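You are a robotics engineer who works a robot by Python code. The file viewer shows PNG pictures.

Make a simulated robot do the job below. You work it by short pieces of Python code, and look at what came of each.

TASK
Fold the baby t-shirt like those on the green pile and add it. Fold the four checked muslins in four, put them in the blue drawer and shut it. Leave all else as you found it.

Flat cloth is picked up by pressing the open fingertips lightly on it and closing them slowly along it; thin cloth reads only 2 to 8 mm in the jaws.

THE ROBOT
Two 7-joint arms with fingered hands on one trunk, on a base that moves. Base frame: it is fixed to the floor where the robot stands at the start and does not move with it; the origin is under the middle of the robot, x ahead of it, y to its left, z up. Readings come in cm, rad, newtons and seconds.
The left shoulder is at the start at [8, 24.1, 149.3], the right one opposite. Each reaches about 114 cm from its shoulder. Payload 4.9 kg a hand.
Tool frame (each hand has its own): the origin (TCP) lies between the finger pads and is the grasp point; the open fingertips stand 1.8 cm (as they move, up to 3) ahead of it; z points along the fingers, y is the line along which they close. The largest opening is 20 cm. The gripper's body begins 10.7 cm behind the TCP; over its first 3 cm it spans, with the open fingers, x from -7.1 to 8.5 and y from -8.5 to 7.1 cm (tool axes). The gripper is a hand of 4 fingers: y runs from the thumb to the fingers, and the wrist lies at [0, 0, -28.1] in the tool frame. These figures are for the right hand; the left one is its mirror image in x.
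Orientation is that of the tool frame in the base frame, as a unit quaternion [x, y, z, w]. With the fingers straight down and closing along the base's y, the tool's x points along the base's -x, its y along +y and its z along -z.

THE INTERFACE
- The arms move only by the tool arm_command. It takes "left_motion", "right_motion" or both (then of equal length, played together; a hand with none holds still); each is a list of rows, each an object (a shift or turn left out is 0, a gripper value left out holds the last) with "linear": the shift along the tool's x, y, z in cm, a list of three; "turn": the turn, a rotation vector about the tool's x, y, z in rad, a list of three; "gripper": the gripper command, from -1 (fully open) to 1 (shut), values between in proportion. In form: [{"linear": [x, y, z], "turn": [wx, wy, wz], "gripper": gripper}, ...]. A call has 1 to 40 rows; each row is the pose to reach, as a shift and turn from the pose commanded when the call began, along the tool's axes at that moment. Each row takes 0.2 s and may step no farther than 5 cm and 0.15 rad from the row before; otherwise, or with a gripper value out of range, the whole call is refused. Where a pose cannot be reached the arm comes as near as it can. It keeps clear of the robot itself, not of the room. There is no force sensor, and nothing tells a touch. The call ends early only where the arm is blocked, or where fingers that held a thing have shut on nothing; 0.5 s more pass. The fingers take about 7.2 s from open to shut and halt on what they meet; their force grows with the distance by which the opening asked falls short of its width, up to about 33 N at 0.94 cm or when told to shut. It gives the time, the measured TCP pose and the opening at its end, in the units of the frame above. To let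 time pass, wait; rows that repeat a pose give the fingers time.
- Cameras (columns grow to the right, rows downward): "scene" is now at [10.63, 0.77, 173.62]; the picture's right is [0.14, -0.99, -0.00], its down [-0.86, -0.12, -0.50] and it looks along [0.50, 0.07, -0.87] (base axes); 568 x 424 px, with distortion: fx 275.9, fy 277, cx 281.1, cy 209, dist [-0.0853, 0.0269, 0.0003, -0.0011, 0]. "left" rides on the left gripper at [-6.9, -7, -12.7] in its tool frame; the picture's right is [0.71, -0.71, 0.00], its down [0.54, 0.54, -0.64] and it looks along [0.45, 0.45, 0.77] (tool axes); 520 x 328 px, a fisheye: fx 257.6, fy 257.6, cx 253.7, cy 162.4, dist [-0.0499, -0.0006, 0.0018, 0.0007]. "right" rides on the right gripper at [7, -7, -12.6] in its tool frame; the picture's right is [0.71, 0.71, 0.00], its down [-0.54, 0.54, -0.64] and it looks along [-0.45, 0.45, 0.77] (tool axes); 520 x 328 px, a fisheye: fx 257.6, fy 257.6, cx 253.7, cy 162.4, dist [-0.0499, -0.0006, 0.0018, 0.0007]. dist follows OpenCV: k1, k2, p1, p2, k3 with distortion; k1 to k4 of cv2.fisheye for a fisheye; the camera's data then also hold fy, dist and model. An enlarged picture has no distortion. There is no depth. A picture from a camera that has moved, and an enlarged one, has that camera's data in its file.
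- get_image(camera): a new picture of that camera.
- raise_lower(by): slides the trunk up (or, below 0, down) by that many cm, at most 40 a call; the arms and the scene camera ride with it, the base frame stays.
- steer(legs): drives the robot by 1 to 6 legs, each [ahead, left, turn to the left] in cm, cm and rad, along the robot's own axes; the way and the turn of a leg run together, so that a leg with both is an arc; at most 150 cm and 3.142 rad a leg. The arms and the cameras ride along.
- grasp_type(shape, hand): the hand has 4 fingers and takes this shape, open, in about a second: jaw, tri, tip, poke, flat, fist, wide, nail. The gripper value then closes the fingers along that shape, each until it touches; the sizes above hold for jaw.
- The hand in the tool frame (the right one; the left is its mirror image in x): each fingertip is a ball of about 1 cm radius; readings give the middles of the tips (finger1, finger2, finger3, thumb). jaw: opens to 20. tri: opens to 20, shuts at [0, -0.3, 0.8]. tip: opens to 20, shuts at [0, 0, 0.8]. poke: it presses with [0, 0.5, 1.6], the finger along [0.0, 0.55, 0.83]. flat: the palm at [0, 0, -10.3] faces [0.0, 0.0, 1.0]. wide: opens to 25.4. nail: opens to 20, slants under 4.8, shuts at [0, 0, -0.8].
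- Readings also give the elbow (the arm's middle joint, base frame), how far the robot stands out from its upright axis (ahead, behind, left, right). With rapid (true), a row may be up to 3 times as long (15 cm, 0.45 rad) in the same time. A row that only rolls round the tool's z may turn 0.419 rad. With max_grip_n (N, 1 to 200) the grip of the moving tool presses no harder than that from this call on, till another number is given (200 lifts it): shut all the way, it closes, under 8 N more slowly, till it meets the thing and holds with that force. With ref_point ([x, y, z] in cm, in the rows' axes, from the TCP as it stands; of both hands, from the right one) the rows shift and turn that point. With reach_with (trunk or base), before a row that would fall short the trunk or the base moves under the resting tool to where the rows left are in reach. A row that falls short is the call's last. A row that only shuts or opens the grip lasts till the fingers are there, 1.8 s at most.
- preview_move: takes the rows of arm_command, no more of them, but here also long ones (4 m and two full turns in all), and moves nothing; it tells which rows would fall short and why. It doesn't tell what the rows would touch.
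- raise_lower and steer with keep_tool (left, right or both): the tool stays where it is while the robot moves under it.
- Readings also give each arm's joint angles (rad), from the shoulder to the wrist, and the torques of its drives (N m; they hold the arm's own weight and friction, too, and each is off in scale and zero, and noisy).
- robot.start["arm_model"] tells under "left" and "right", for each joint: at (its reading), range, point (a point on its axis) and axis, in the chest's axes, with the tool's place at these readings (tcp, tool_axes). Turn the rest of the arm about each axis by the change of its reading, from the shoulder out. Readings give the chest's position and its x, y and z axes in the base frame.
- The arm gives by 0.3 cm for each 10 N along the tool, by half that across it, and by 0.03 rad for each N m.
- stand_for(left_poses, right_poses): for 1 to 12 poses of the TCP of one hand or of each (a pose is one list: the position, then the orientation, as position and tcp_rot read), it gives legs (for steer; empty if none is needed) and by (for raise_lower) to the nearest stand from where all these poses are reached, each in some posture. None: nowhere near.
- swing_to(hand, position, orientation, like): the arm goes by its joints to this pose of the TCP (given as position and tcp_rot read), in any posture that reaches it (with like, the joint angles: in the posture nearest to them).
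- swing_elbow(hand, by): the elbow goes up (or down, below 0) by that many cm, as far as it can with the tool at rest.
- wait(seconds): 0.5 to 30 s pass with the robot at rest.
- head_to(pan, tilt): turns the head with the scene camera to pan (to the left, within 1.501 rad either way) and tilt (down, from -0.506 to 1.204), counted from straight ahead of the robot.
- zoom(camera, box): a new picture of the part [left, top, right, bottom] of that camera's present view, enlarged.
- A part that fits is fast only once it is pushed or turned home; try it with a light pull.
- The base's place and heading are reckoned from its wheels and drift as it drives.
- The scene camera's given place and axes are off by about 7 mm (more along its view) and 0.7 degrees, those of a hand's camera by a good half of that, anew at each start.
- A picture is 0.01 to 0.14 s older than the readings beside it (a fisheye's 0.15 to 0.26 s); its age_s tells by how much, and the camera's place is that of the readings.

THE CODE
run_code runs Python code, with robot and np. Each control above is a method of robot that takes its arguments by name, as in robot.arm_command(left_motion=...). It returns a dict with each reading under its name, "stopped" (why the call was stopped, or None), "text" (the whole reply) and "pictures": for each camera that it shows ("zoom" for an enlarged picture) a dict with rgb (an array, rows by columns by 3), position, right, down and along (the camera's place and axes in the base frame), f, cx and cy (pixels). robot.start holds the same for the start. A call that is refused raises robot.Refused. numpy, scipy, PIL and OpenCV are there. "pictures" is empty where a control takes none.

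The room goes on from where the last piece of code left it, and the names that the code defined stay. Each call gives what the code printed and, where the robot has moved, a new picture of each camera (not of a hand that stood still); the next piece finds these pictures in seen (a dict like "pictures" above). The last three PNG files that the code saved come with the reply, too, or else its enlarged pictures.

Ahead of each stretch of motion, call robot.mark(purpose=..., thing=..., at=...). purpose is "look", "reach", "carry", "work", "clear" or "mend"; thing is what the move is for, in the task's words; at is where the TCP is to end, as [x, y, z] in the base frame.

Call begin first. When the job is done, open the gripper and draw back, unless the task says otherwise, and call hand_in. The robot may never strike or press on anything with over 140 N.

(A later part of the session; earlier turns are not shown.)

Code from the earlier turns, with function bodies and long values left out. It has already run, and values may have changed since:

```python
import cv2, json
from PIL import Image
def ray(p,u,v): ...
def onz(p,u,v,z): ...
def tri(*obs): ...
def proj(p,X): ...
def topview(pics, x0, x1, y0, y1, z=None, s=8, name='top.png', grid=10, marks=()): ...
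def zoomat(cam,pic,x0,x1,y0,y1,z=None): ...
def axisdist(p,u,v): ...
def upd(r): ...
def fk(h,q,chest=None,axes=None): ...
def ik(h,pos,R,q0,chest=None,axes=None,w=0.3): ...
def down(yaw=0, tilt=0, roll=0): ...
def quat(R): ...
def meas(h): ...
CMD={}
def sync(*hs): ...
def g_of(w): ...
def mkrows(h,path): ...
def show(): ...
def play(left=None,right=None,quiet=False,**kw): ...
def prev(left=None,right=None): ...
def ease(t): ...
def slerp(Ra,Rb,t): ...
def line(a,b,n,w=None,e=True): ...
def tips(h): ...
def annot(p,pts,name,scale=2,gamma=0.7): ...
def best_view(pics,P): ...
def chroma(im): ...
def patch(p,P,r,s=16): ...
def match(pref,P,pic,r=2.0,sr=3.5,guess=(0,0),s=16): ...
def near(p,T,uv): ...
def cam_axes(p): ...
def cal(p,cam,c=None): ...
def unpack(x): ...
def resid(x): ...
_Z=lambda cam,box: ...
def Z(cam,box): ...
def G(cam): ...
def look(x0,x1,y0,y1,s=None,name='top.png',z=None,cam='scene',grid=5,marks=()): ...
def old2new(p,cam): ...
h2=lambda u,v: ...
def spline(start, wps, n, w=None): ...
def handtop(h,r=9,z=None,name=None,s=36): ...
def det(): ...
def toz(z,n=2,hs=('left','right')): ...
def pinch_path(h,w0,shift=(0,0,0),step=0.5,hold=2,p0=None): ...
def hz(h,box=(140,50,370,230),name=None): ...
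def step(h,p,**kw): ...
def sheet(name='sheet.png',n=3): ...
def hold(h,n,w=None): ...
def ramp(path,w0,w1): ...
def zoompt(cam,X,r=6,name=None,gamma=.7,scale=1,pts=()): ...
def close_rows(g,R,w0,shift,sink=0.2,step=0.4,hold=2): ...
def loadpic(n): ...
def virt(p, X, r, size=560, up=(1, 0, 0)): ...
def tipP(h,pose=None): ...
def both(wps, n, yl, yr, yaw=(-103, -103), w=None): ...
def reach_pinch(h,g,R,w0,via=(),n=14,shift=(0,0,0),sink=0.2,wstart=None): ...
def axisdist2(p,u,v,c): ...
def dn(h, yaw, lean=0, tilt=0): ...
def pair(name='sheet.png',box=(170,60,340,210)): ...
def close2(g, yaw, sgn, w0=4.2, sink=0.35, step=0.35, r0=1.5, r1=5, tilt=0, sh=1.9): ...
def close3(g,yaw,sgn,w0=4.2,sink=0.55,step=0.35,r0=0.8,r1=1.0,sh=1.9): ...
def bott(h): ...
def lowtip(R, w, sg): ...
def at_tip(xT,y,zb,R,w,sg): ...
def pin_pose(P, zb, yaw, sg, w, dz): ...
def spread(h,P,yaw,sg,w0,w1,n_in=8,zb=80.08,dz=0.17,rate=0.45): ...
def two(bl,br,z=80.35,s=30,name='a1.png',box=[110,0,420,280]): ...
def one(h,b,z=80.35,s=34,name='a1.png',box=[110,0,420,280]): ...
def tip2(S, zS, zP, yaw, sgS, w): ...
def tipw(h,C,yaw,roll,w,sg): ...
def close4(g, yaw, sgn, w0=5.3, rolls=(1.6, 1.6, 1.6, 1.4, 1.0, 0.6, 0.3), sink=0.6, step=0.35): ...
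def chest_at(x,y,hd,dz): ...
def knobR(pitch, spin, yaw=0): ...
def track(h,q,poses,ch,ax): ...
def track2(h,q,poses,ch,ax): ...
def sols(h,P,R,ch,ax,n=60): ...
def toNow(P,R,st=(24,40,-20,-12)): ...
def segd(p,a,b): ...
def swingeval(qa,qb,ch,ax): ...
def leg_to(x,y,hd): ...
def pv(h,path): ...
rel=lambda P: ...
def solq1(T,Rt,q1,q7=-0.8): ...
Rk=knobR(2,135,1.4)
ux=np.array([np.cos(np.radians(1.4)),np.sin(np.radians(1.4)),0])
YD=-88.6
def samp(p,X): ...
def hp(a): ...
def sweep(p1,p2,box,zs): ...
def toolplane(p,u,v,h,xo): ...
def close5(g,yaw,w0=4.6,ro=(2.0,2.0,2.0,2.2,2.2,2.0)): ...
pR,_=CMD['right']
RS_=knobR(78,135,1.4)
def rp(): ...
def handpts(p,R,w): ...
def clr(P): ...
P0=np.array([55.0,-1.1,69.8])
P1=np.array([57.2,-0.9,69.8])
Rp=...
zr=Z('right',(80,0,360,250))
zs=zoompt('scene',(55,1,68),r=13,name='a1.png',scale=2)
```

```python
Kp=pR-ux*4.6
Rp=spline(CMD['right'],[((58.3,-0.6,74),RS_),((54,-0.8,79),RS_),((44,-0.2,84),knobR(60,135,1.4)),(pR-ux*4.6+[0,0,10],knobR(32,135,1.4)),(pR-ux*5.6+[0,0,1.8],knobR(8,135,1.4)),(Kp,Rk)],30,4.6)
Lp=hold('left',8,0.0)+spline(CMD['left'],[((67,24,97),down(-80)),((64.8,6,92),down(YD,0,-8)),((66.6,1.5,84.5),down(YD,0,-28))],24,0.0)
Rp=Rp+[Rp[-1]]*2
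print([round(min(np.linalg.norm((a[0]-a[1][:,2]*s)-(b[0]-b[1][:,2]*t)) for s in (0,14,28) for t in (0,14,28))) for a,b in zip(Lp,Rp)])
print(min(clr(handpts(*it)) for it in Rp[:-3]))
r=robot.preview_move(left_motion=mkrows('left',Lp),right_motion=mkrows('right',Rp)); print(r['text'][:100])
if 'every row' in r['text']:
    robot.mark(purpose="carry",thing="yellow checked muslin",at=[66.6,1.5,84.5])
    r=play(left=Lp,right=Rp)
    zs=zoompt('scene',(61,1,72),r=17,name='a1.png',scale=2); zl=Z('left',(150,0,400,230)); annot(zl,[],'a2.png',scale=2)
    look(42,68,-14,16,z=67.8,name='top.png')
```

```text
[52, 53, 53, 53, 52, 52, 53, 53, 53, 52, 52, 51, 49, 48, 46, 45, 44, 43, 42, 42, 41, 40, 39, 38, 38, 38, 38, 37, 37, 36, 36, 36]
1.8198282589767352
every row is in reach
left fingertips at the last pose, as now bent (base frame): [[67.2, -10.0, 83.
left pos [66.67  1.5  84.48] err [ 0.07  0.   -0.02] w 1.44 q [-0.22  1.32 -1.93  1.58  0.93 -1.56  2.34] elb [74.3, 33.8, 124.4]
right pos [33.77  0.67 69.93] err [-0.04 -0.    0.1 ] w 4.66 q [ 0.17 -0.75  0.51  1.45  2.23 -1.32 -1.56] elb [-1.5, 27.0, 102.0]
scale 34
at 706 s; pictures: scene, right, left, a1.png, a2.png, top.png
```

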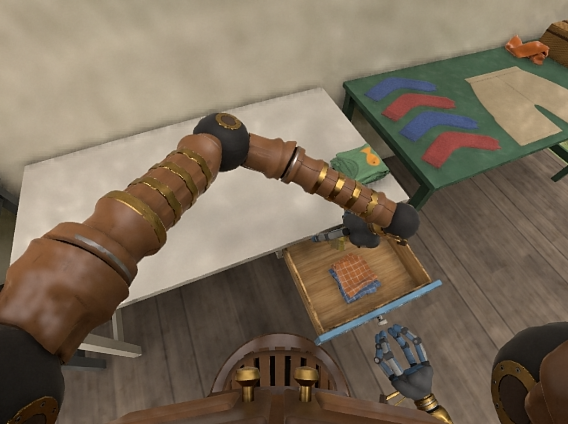

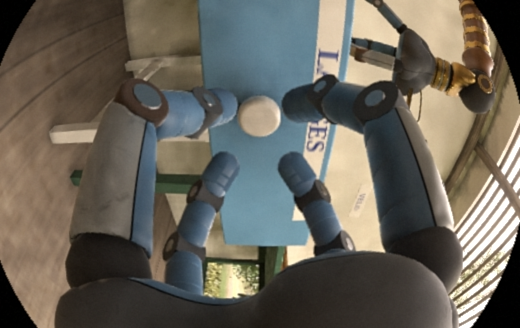

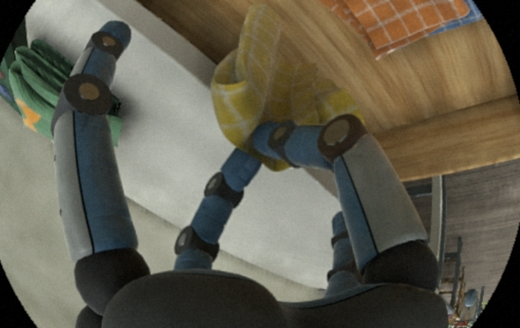

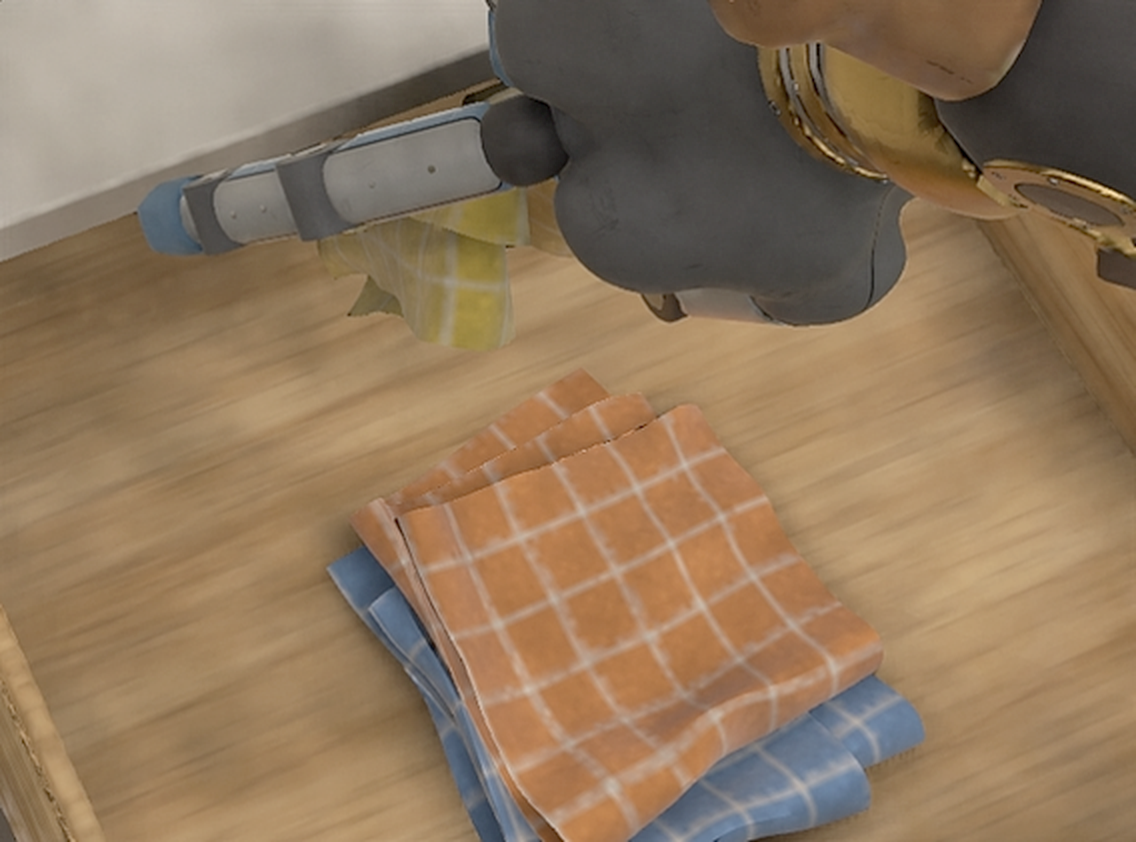

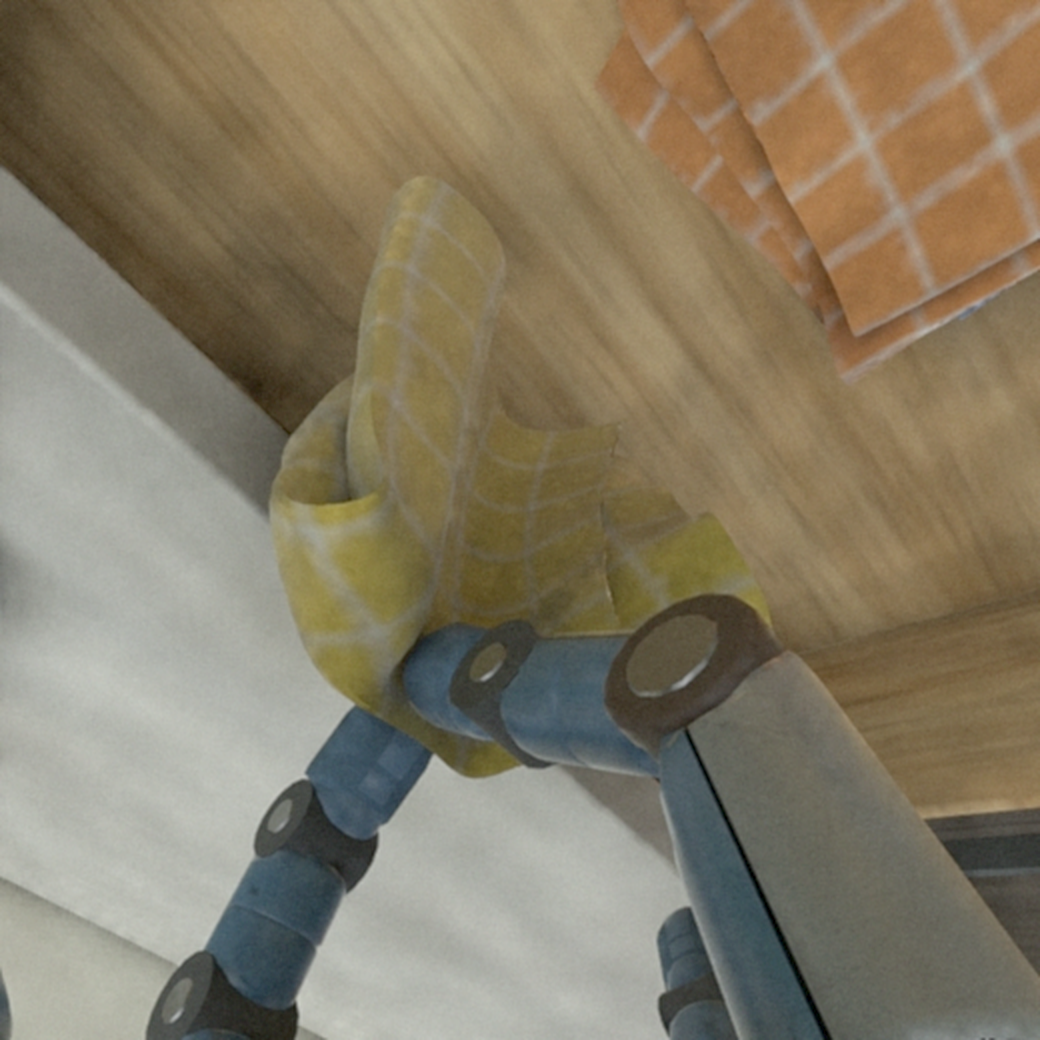

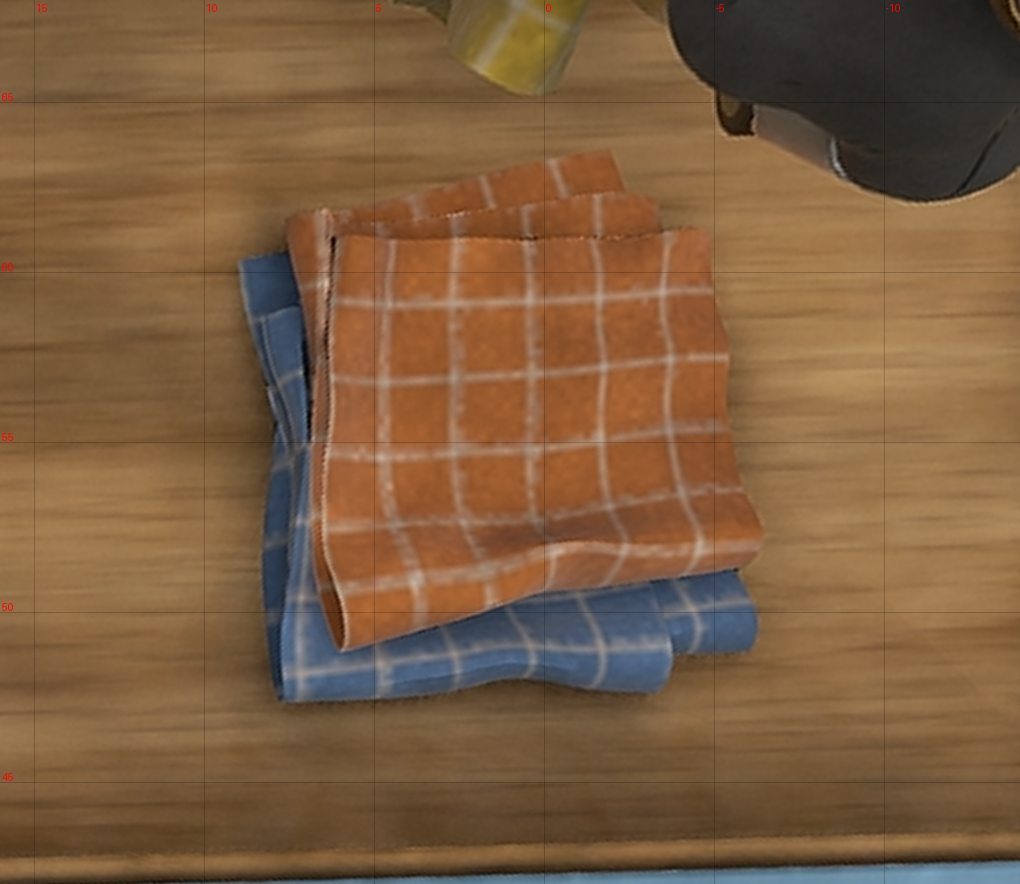

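```python
print('inner tube end',tri((zs,*h2(505,345)),(zl,*h2(712,514))))
print('outer corner',tri((zs,*h2(350,315)),(zl,*h2(620,426))))
print('lobe',tri((zs,*h2(565,255)),(zl,*h2(490,235))))
for uv in ((425,178),(503,250)):
    o,d=ray(zl,*h2(*uv)); print([(o+d*(z-o[2])/d[2]).round(1) for z in (69,71,73)])
print(tips('left')[[1,3]])
```

```text
inner tube end (array([62.07,  3.95, 77.88]), [0.1, 0.1])
outer corner (array([67.36,  5.06, 69.51]), [0.02, 0.02])
lobe (array([66.52, -2.19, 70.52]), [0.01, 0.01])
[array([67.9, -4.2, 69. ]), array([66.7, -4.3, 71. ]), array([65.6, -4.5, 73. ])]
[array([67.3, -1.4, 69. ]), array([66.2, -1.8, 71. ]), array([65.1, -2.2, 73. ])]
[[67.52  1.69 84.46]
 [65.9   1.47 83.45]]
at 706 s; pictures: none, as the robot has not moved
```

```python
Lp=spline(CMD['left'],[((66.2,1.0,80.6),down(YD,0,-26)),((61,2.2,79.4),down(-95,0,-18)),((57.3,4.4,77.3),down(-104,0,-9)),((55.0,5.0,75.4),down(-106,0,-2))],16,0.0)
print(pv('left',Lp))
robot.mark(purpose="carry",thing="yellow checked muslin",at=[51.5,0.5,70.5])
r=play(left=Lp)
zs=zoompt('scene',(57,3,70),r=15,name='a1.png',scale=2); zl=Z('left',(110,0,390,250)); annot(zl,[],'a2.png',scale=2)
```

```text
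every row is in reach
left pos [55.04  5.02 75.37] err [ 0.04  0.02 -0.03] w 1.44 q [-0.12  1.17 -1.94  1.61  1.1  -1.26  1.97] elb [74.7, 38.3, 118.3]
right pos [33.75  0.66 69.92] err [-0.06 -0.01  0.09] w 4.66 q [ 0.17 -0.75  0.51  1.45  2.23 -1.32 -1.55] elb [-1.5, 27.0, 102.0]
at 709 s; pictures: scene, left, a1.png, a2.png
```

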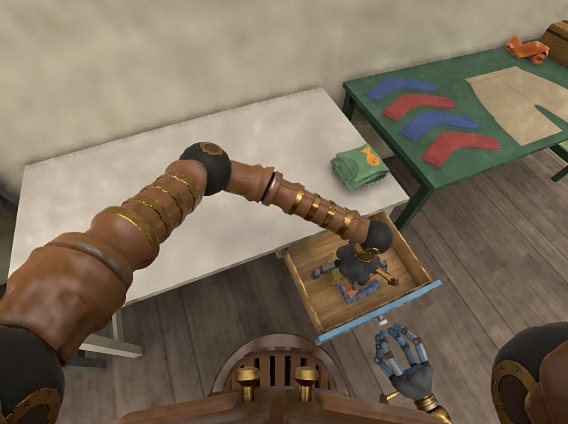

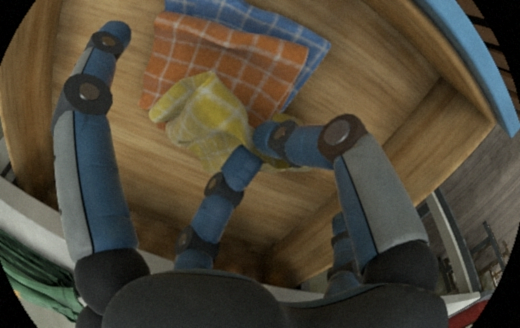

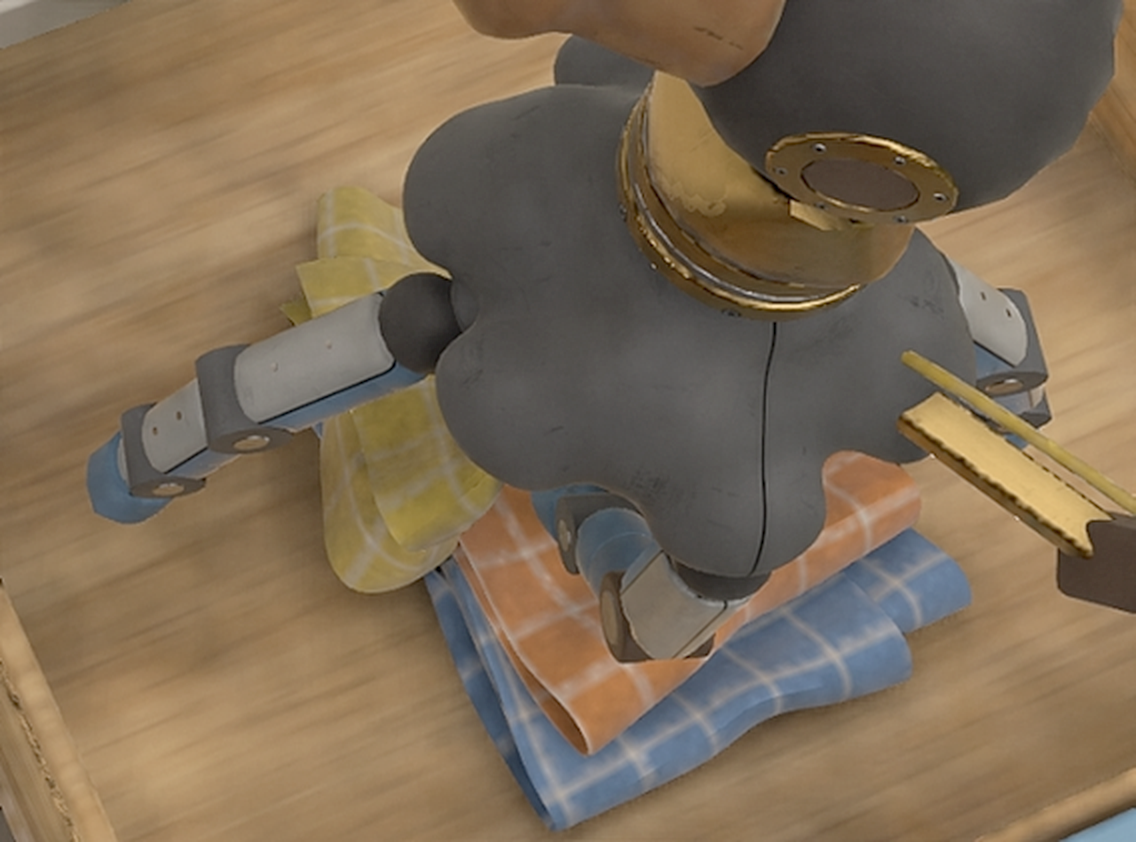

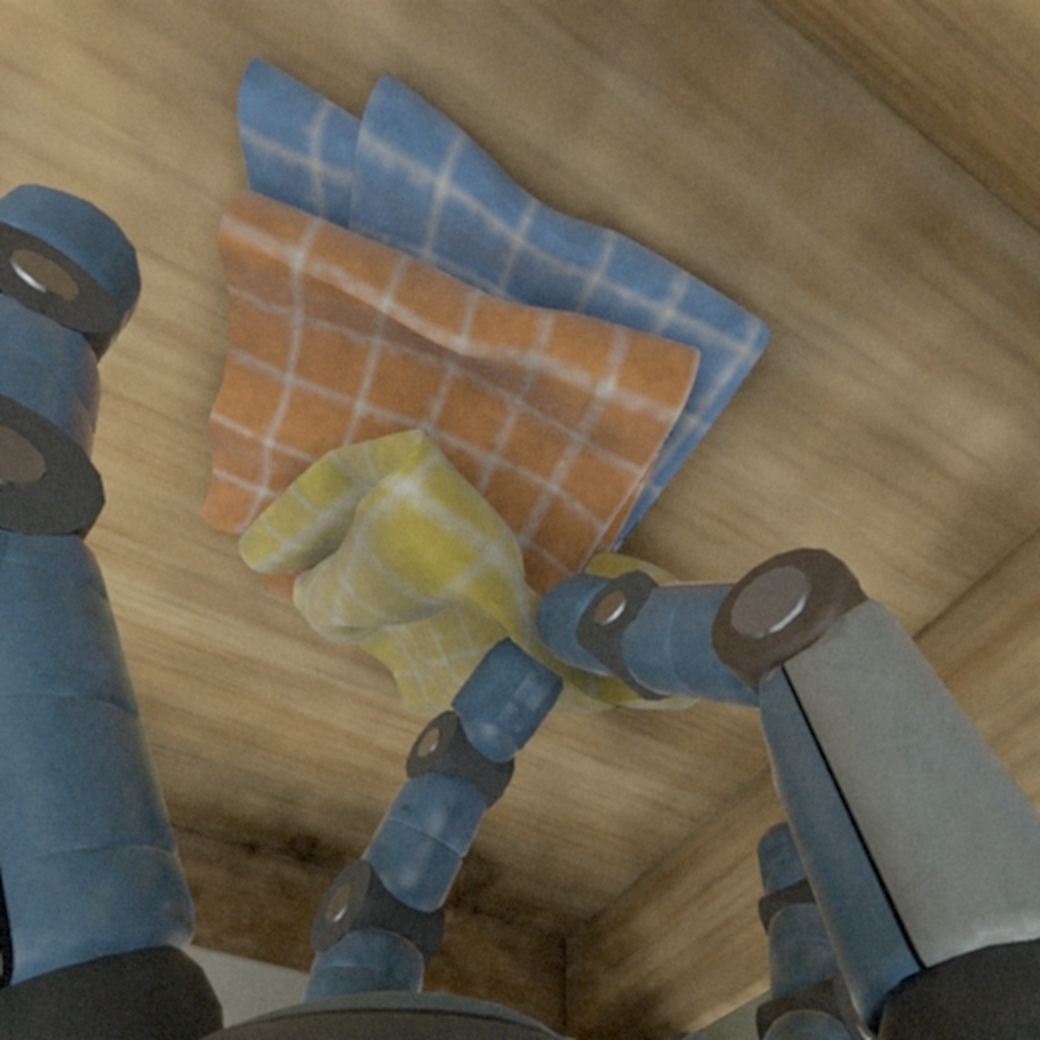

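```python
Lp=spline(CMD['left'],[((52.6,3.4,73.4),down(-99,0,3)),((51.0,1.2,71.6),down(-92,0,6)),((50.5,0.0,70.4),down(YD,0,7))],10,0.0)
r=play(left=Lp)
zs=zoompt('scene',(56,2,69),r=15,name='a1.png',scale=2); zl=Z('left',(110,0,390,250)); annot(zl,[],'a2.png',scale=2)
```

```text
left pos [50.56 -0.06 70.32] err [ 0.06 -0.06 -0.08] w 1.44 q [-0.25  1.04 -1.82  1.33  1.2  -1.18  2.07] elb [69.5, 35.4, 113.7]
right pos [33.76  0.67 69.93] err [-0.05 -0.    0.1 ] w 4.66 q [ 0.17 -0.75  0.51  1.45  2.23 -1.32 -1.56] elb [-1.5, 27.0, 102.0]
at 712 s; pictures: scene, left, a1.png, a2.png
```

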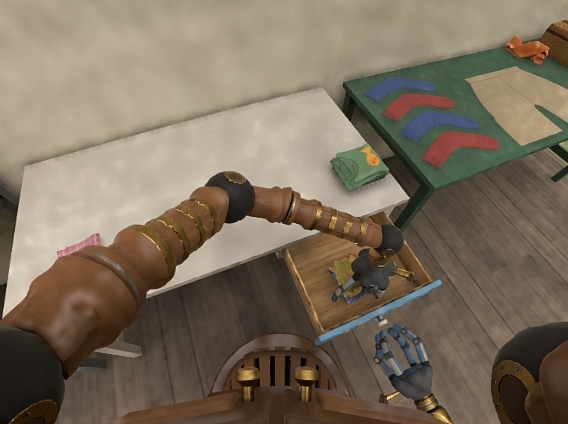

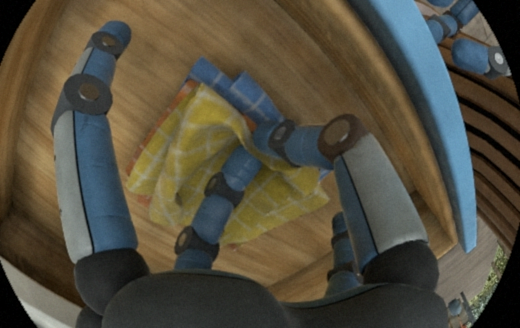

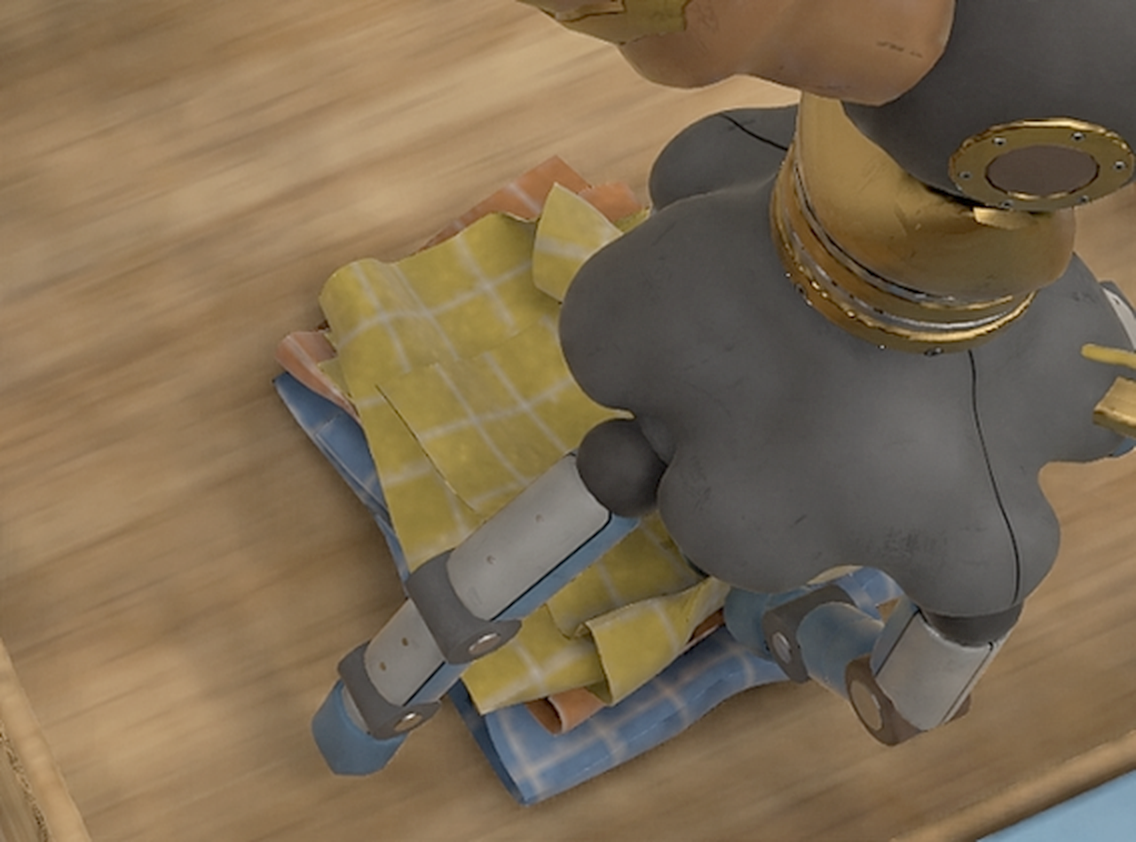

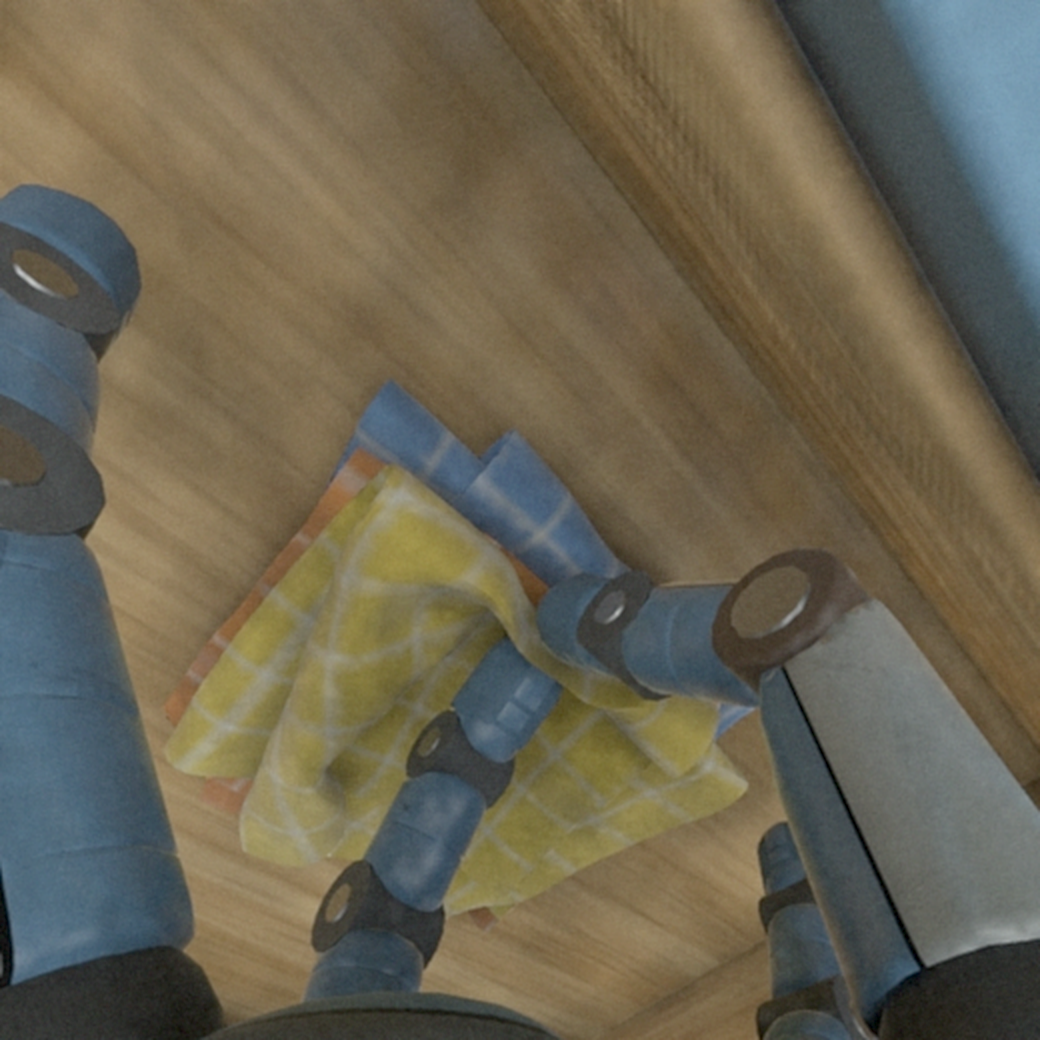

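```python
e=np.array([50.5,0.0,70.4])
Lp=[(e+[-0.1,0,-0.1],down(YD,0,9),1.3),(e+[-0.2,0,0.0],down(YD,0,12),1.9),(e+[-0.35,0,0.15],down(YD,0,15),2.5),(e+[-0.5,0,0.4],down(YD,0,17),3.0),(e+[-0.4,0,1.2],down(YD,0,15),3.2),(e+[0.3,0.1,2.6],down(YD,0,11),3.2),(e+[1.2,0.3,3.8],down(YD,0,6),3.2)]
robot.mark(purpose="clear",thing="yellow checked muslin",at=[51.7,0.3,74.2])
r=play(left=Lp); print(tips('left').round(1))
zs=zoompt('scene',(56,2,69),r=15,name='a1.png',scale=2); zl=Z('left',(130,0,370,220)); annot(zl,[],'a2.png',scale=2)
one('left',(44,68,-10,14),z=68.8,name='top.png',s=38,box=[130,0,370,220])
```

```text
left pos [51.77  0.22 74.19] err [ 0.07 -0.08 -0.01] w 3.22 q [-0.21  1.1  -1.82  1.42  1.21 -1.22  2.11] elb [71.5, 36.0, 115.7]
right pos [33.76  0.66 69.93] err [-0.05 -0.01  0.1 ] w 4.66 q [ 0.17 -0.75  0.51  1.45  2.23 -1.32 -1.55] elb [-1.5, 27.1, 101.9]
[[ 52.2 -14.   75.3]
 [ 54.3   0.2  73.1]
 [ 51.5  14.9  75.4]
 [ 49.2   0.2  73.7]]
at 713 s; pictures: scene, left, a1.png, a2.png, top.png
```

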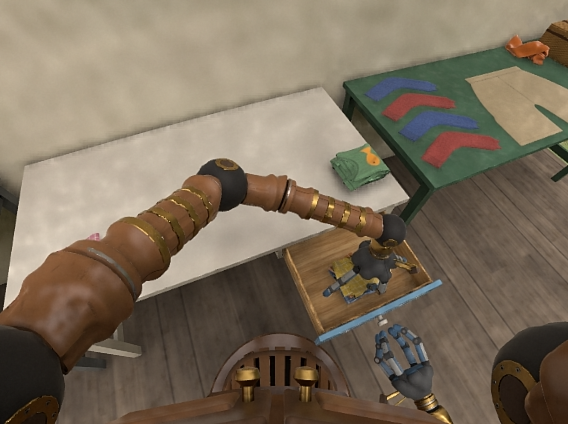

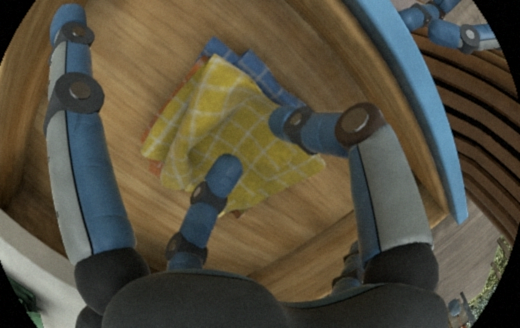

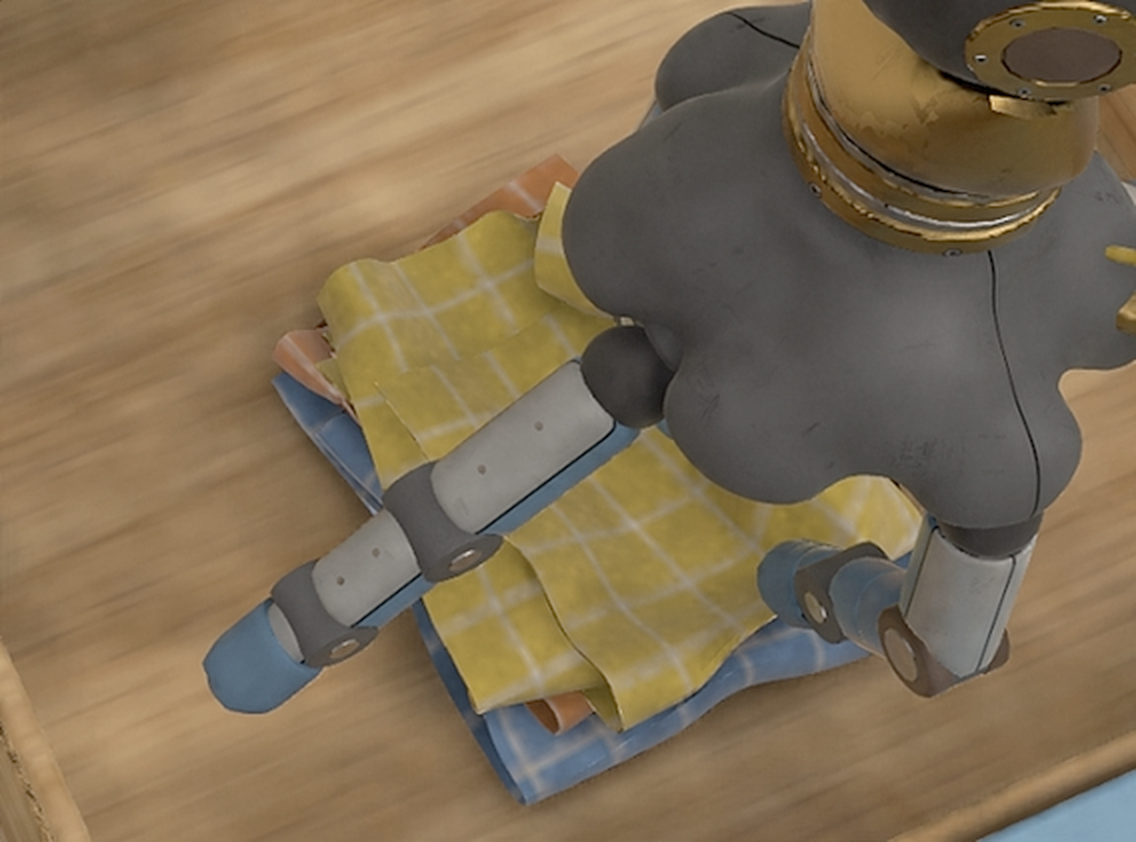

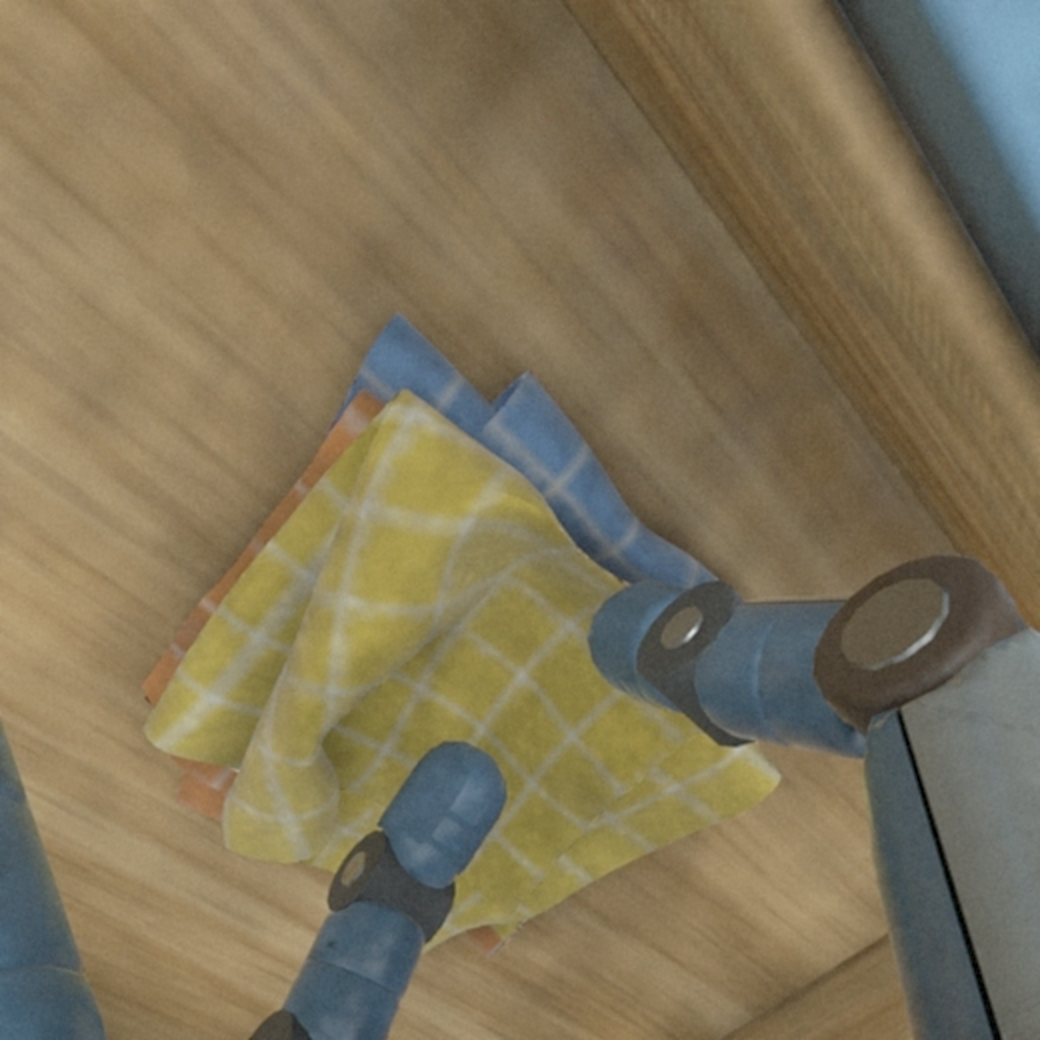

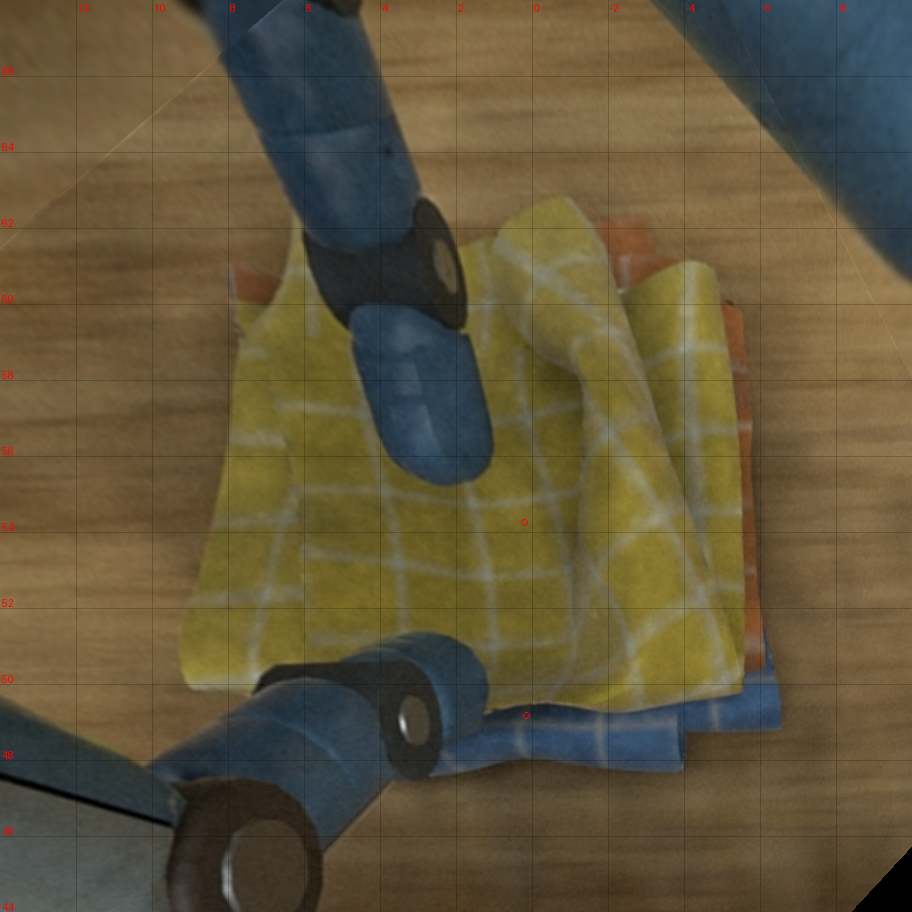

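```python
Pn=(52.9,2.7); ys=-135
a=pin_pose(Pn,67.35,ys,-1,1.9,0.4)
Lp=ramp(spline(CMD['left'],[(a[0]+[-0.3,-0.2,3.6],down(-122,0,-2)),(a[0]+[0,0,1.8],a[1]),(a[0],a[1])],11),3.2,1.9)
Lp=[(p,R,max(1.9,3.2-0.25*(i+1))) for i,(p,R,w) in enumerate(Lp)]
St=[pin_pose(Pn,67.35,ys,-1,w,0.4) for w in np.arange(2.35,9.2,0.45)]
print(min((p+R@np.array([s*14.8,0,-1.3]))[0] for p,R,w in Lp+St for s in(1,-1)), pv('left',Lp+St))
robot.mark(purpose="mend",thing="yellow checked muslin",at=[float(v) for v in St[-1][0]])
ims=[]
r=play(left=Lp,quiet=True); bott('left'); ims.append(Z('left',(130,40,370,260))['rgb'])
r=play(left=St,quiet=True); bott('left'); ims.append(Z('left',(130,40,370,260))['rgb']); print(tips('left').round(1))
Image.fromarray(np.hstack([cv2.resize((255*(i/255.)**.7).astype(np.uint8),(620,600)) for i in ims])).save('sheet.png')
zs=zoompt('scene',(56,2,69),r=15,name='a1.png',scale=2)
```

```text
43.61455074523923 every row is in reach
left z 69.29 w 2.15 bottoms [69.53 67.69 69.62 67.24]
left z 69.31 w 9.18 bottoms [69.76 67.74 69.57 67.33]
[[ 46.4 -11.4  70.8]
 [ 60.7  -5.2  68.7]
 [ 67.1   9.2  70.6]
 [ 52.8   2.8  68.3]]
at 720 s; pictures: scene, left, sheet.png, a1.png
```

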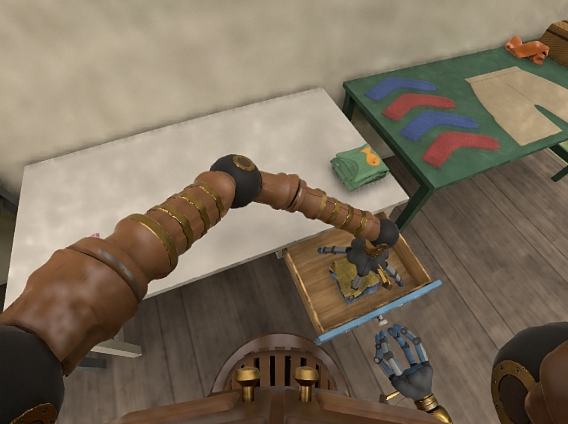

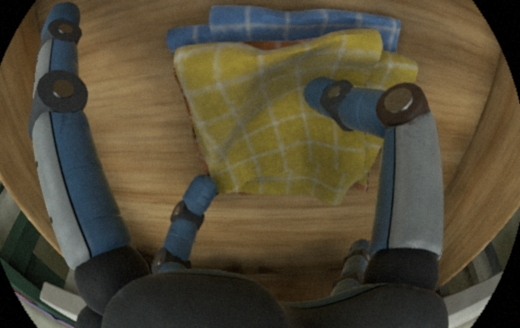

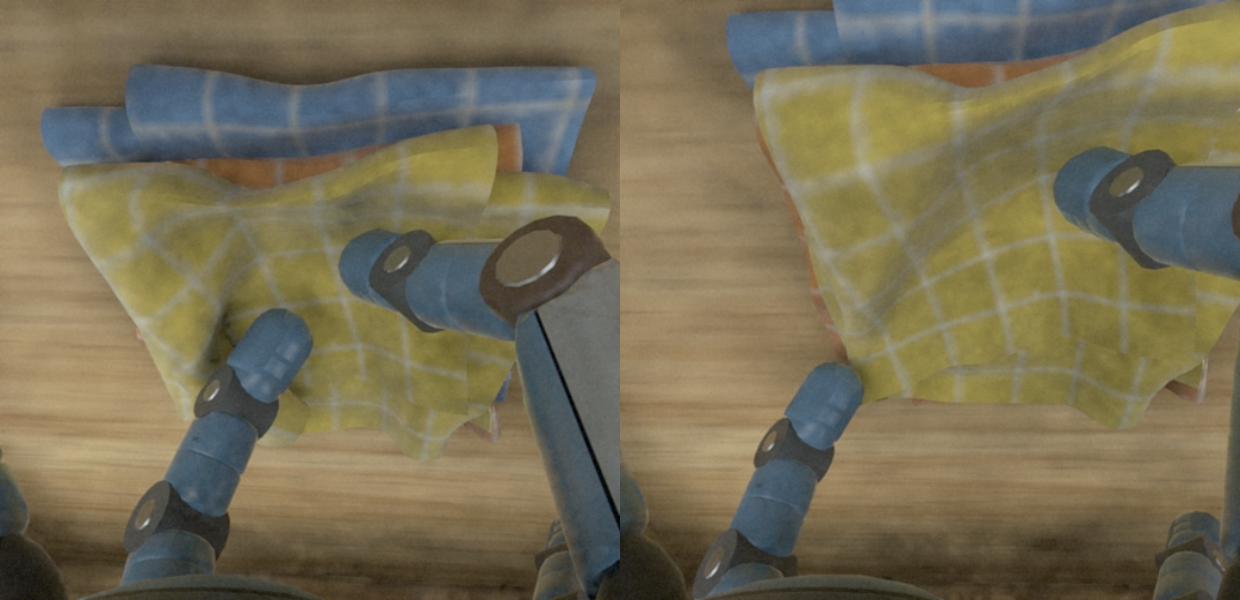

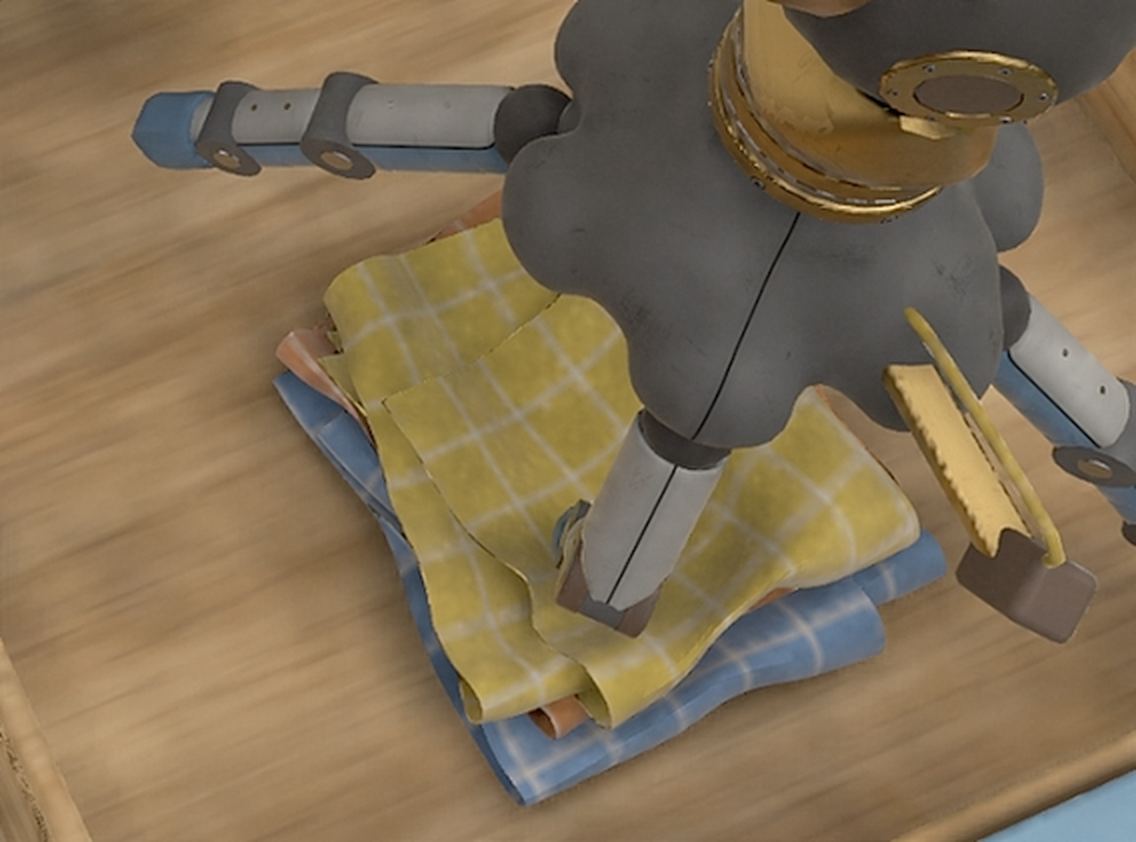

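```python
p0,R0=CMD['left']; yp=4; gp=np.array([88.4,81.4,81.62])
Lp=spline(CMD['left'],[(p0+[-0.3,0,4],R0),((55.5,1,81),down(-122)),((64,24,90),down(-80)),((82,66,91),down(-14)),((gp[0],gp[1],85),down(yp,0,-2.1))],36,4.6)
Lp=[(p,R,9.1 if i<4 else max(4.6,9.1-0.3*(i-3))) for i,(p,R,w) in enumerate(Lp)]
print(pv('left',Lp), max(np.linalg.norm(Lp[i+1][0]-Lp[i][0]) for i in range(len(Lp)-1)))
robot.mark(purpose="reach",thing="pink checked muslin",at=[float(v) for v in gp])
r=play(left=Lp)
if r['stopped'] is None:
    one('left',(76,100,72,98),z=80.35,name='a1.png',s=36)
look(42,68,-14,16,z=68.5,name='top.png')
```

```text
every row is in reach 4.0258063917761335
left pos [88.32 81.45 84.94] err [-0.08  0.05 -0.06] w 4.51 q [ 1.59  1.51 -2.08  1.89  1.31 -1.13  2.37] elb [58.0, 101.2, 132.4]
right pos [33.78  0.81 70.01] err [-0.03  0.14  0.18] w 4.66 q [ 0.17 -0.75  0.51  1.45  2.23 -1.32 -1.55] elb [-1.5, 27.0, 101.9]
scale 34
at 728 s; pictures: scene, left, a1.png, top.png
```

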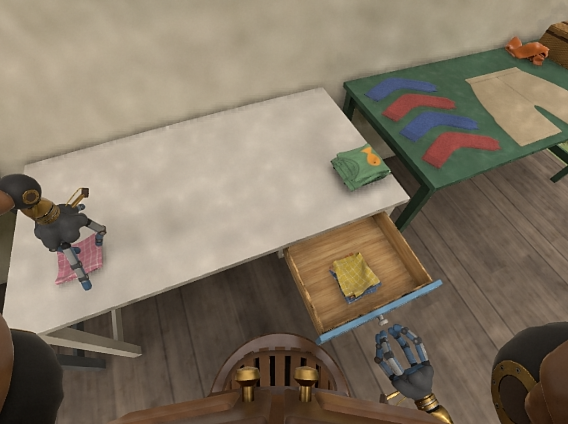

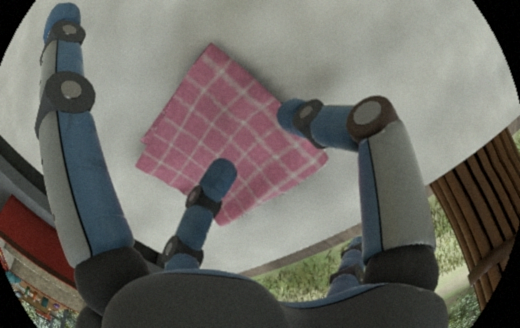

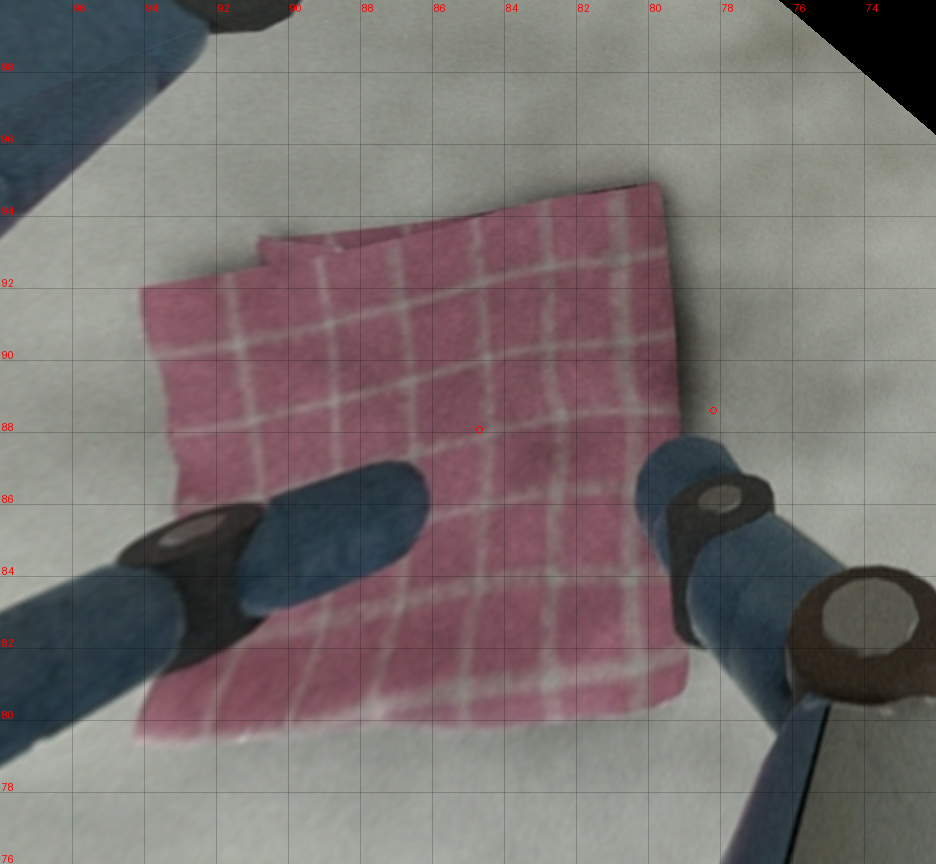

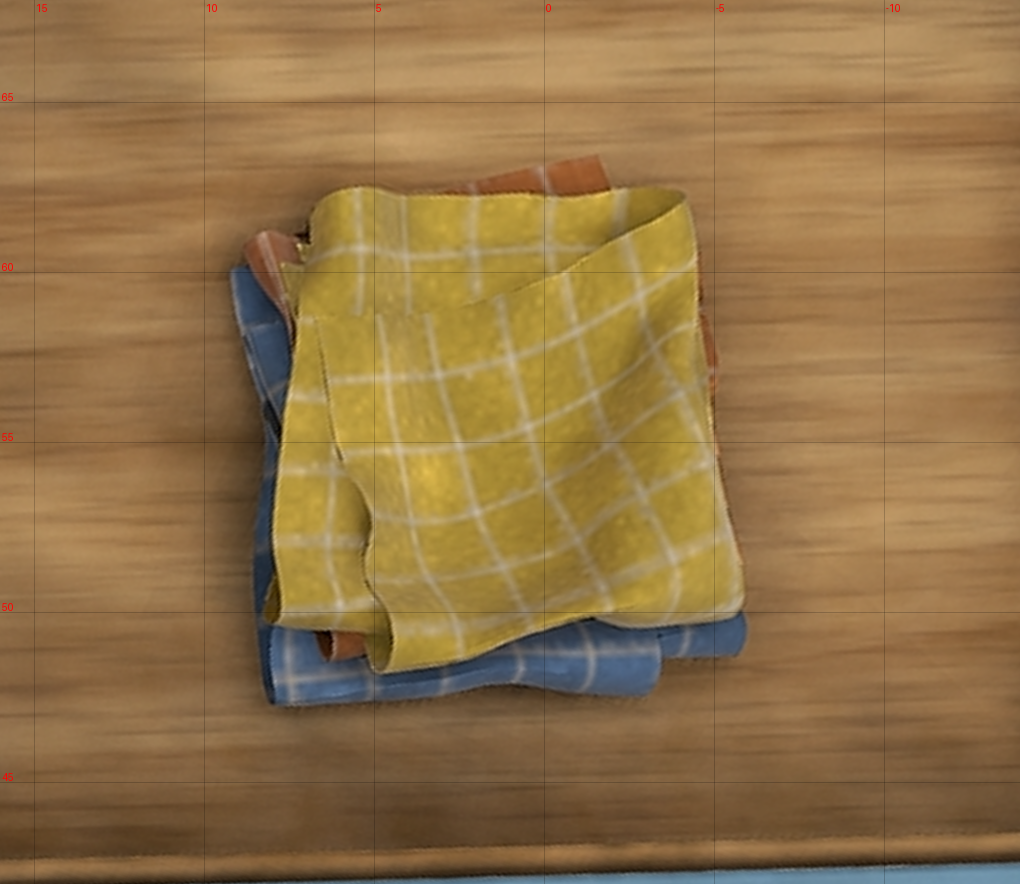

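```python
yp=4.5; gp=np.array([87.9,81.15,81.68])
c=close4(gp,yp,1,4.6,rolls=(2.3,2.3,2.3,2.4,2.3,2.2,2.0),sink=0.55)
c=[(p+[0,0,-d],R,w) for (p,R,w),d in zip(c,[0.15,0.15]+[0]*9)]
ims=[]
step('left',line(CMD['left'],(gp,down(yp,0,-2.3)),5,4.6),max_grip_n=11); bott('left')
step('left',c[:4]); bott('left'); sheet(n=2)
zs=zoompt('scene',(87.9,82,81),r=9,name='a1.png',scale=2)
```

```text
z 81.99 w 4.59 [0.01 3.22 0.8 ] [ 0.01 -3.15  0.72] [-14.59   0.02  -1.31]
left z 81.99 w 4.59 bottoms [82.32 80.3  82.08 80.16]
z 81.41 w 3.55 [-0.01  1.41  0.13] [ 0.11 -1.86  0.24] [-12.63  -0.08   0.07]
left z 81.41 w 3.55 bottoms [80.33 80.32 80.37 80.11]
at 731 s; pictures: scene, left, sheet.png, a1.png
```

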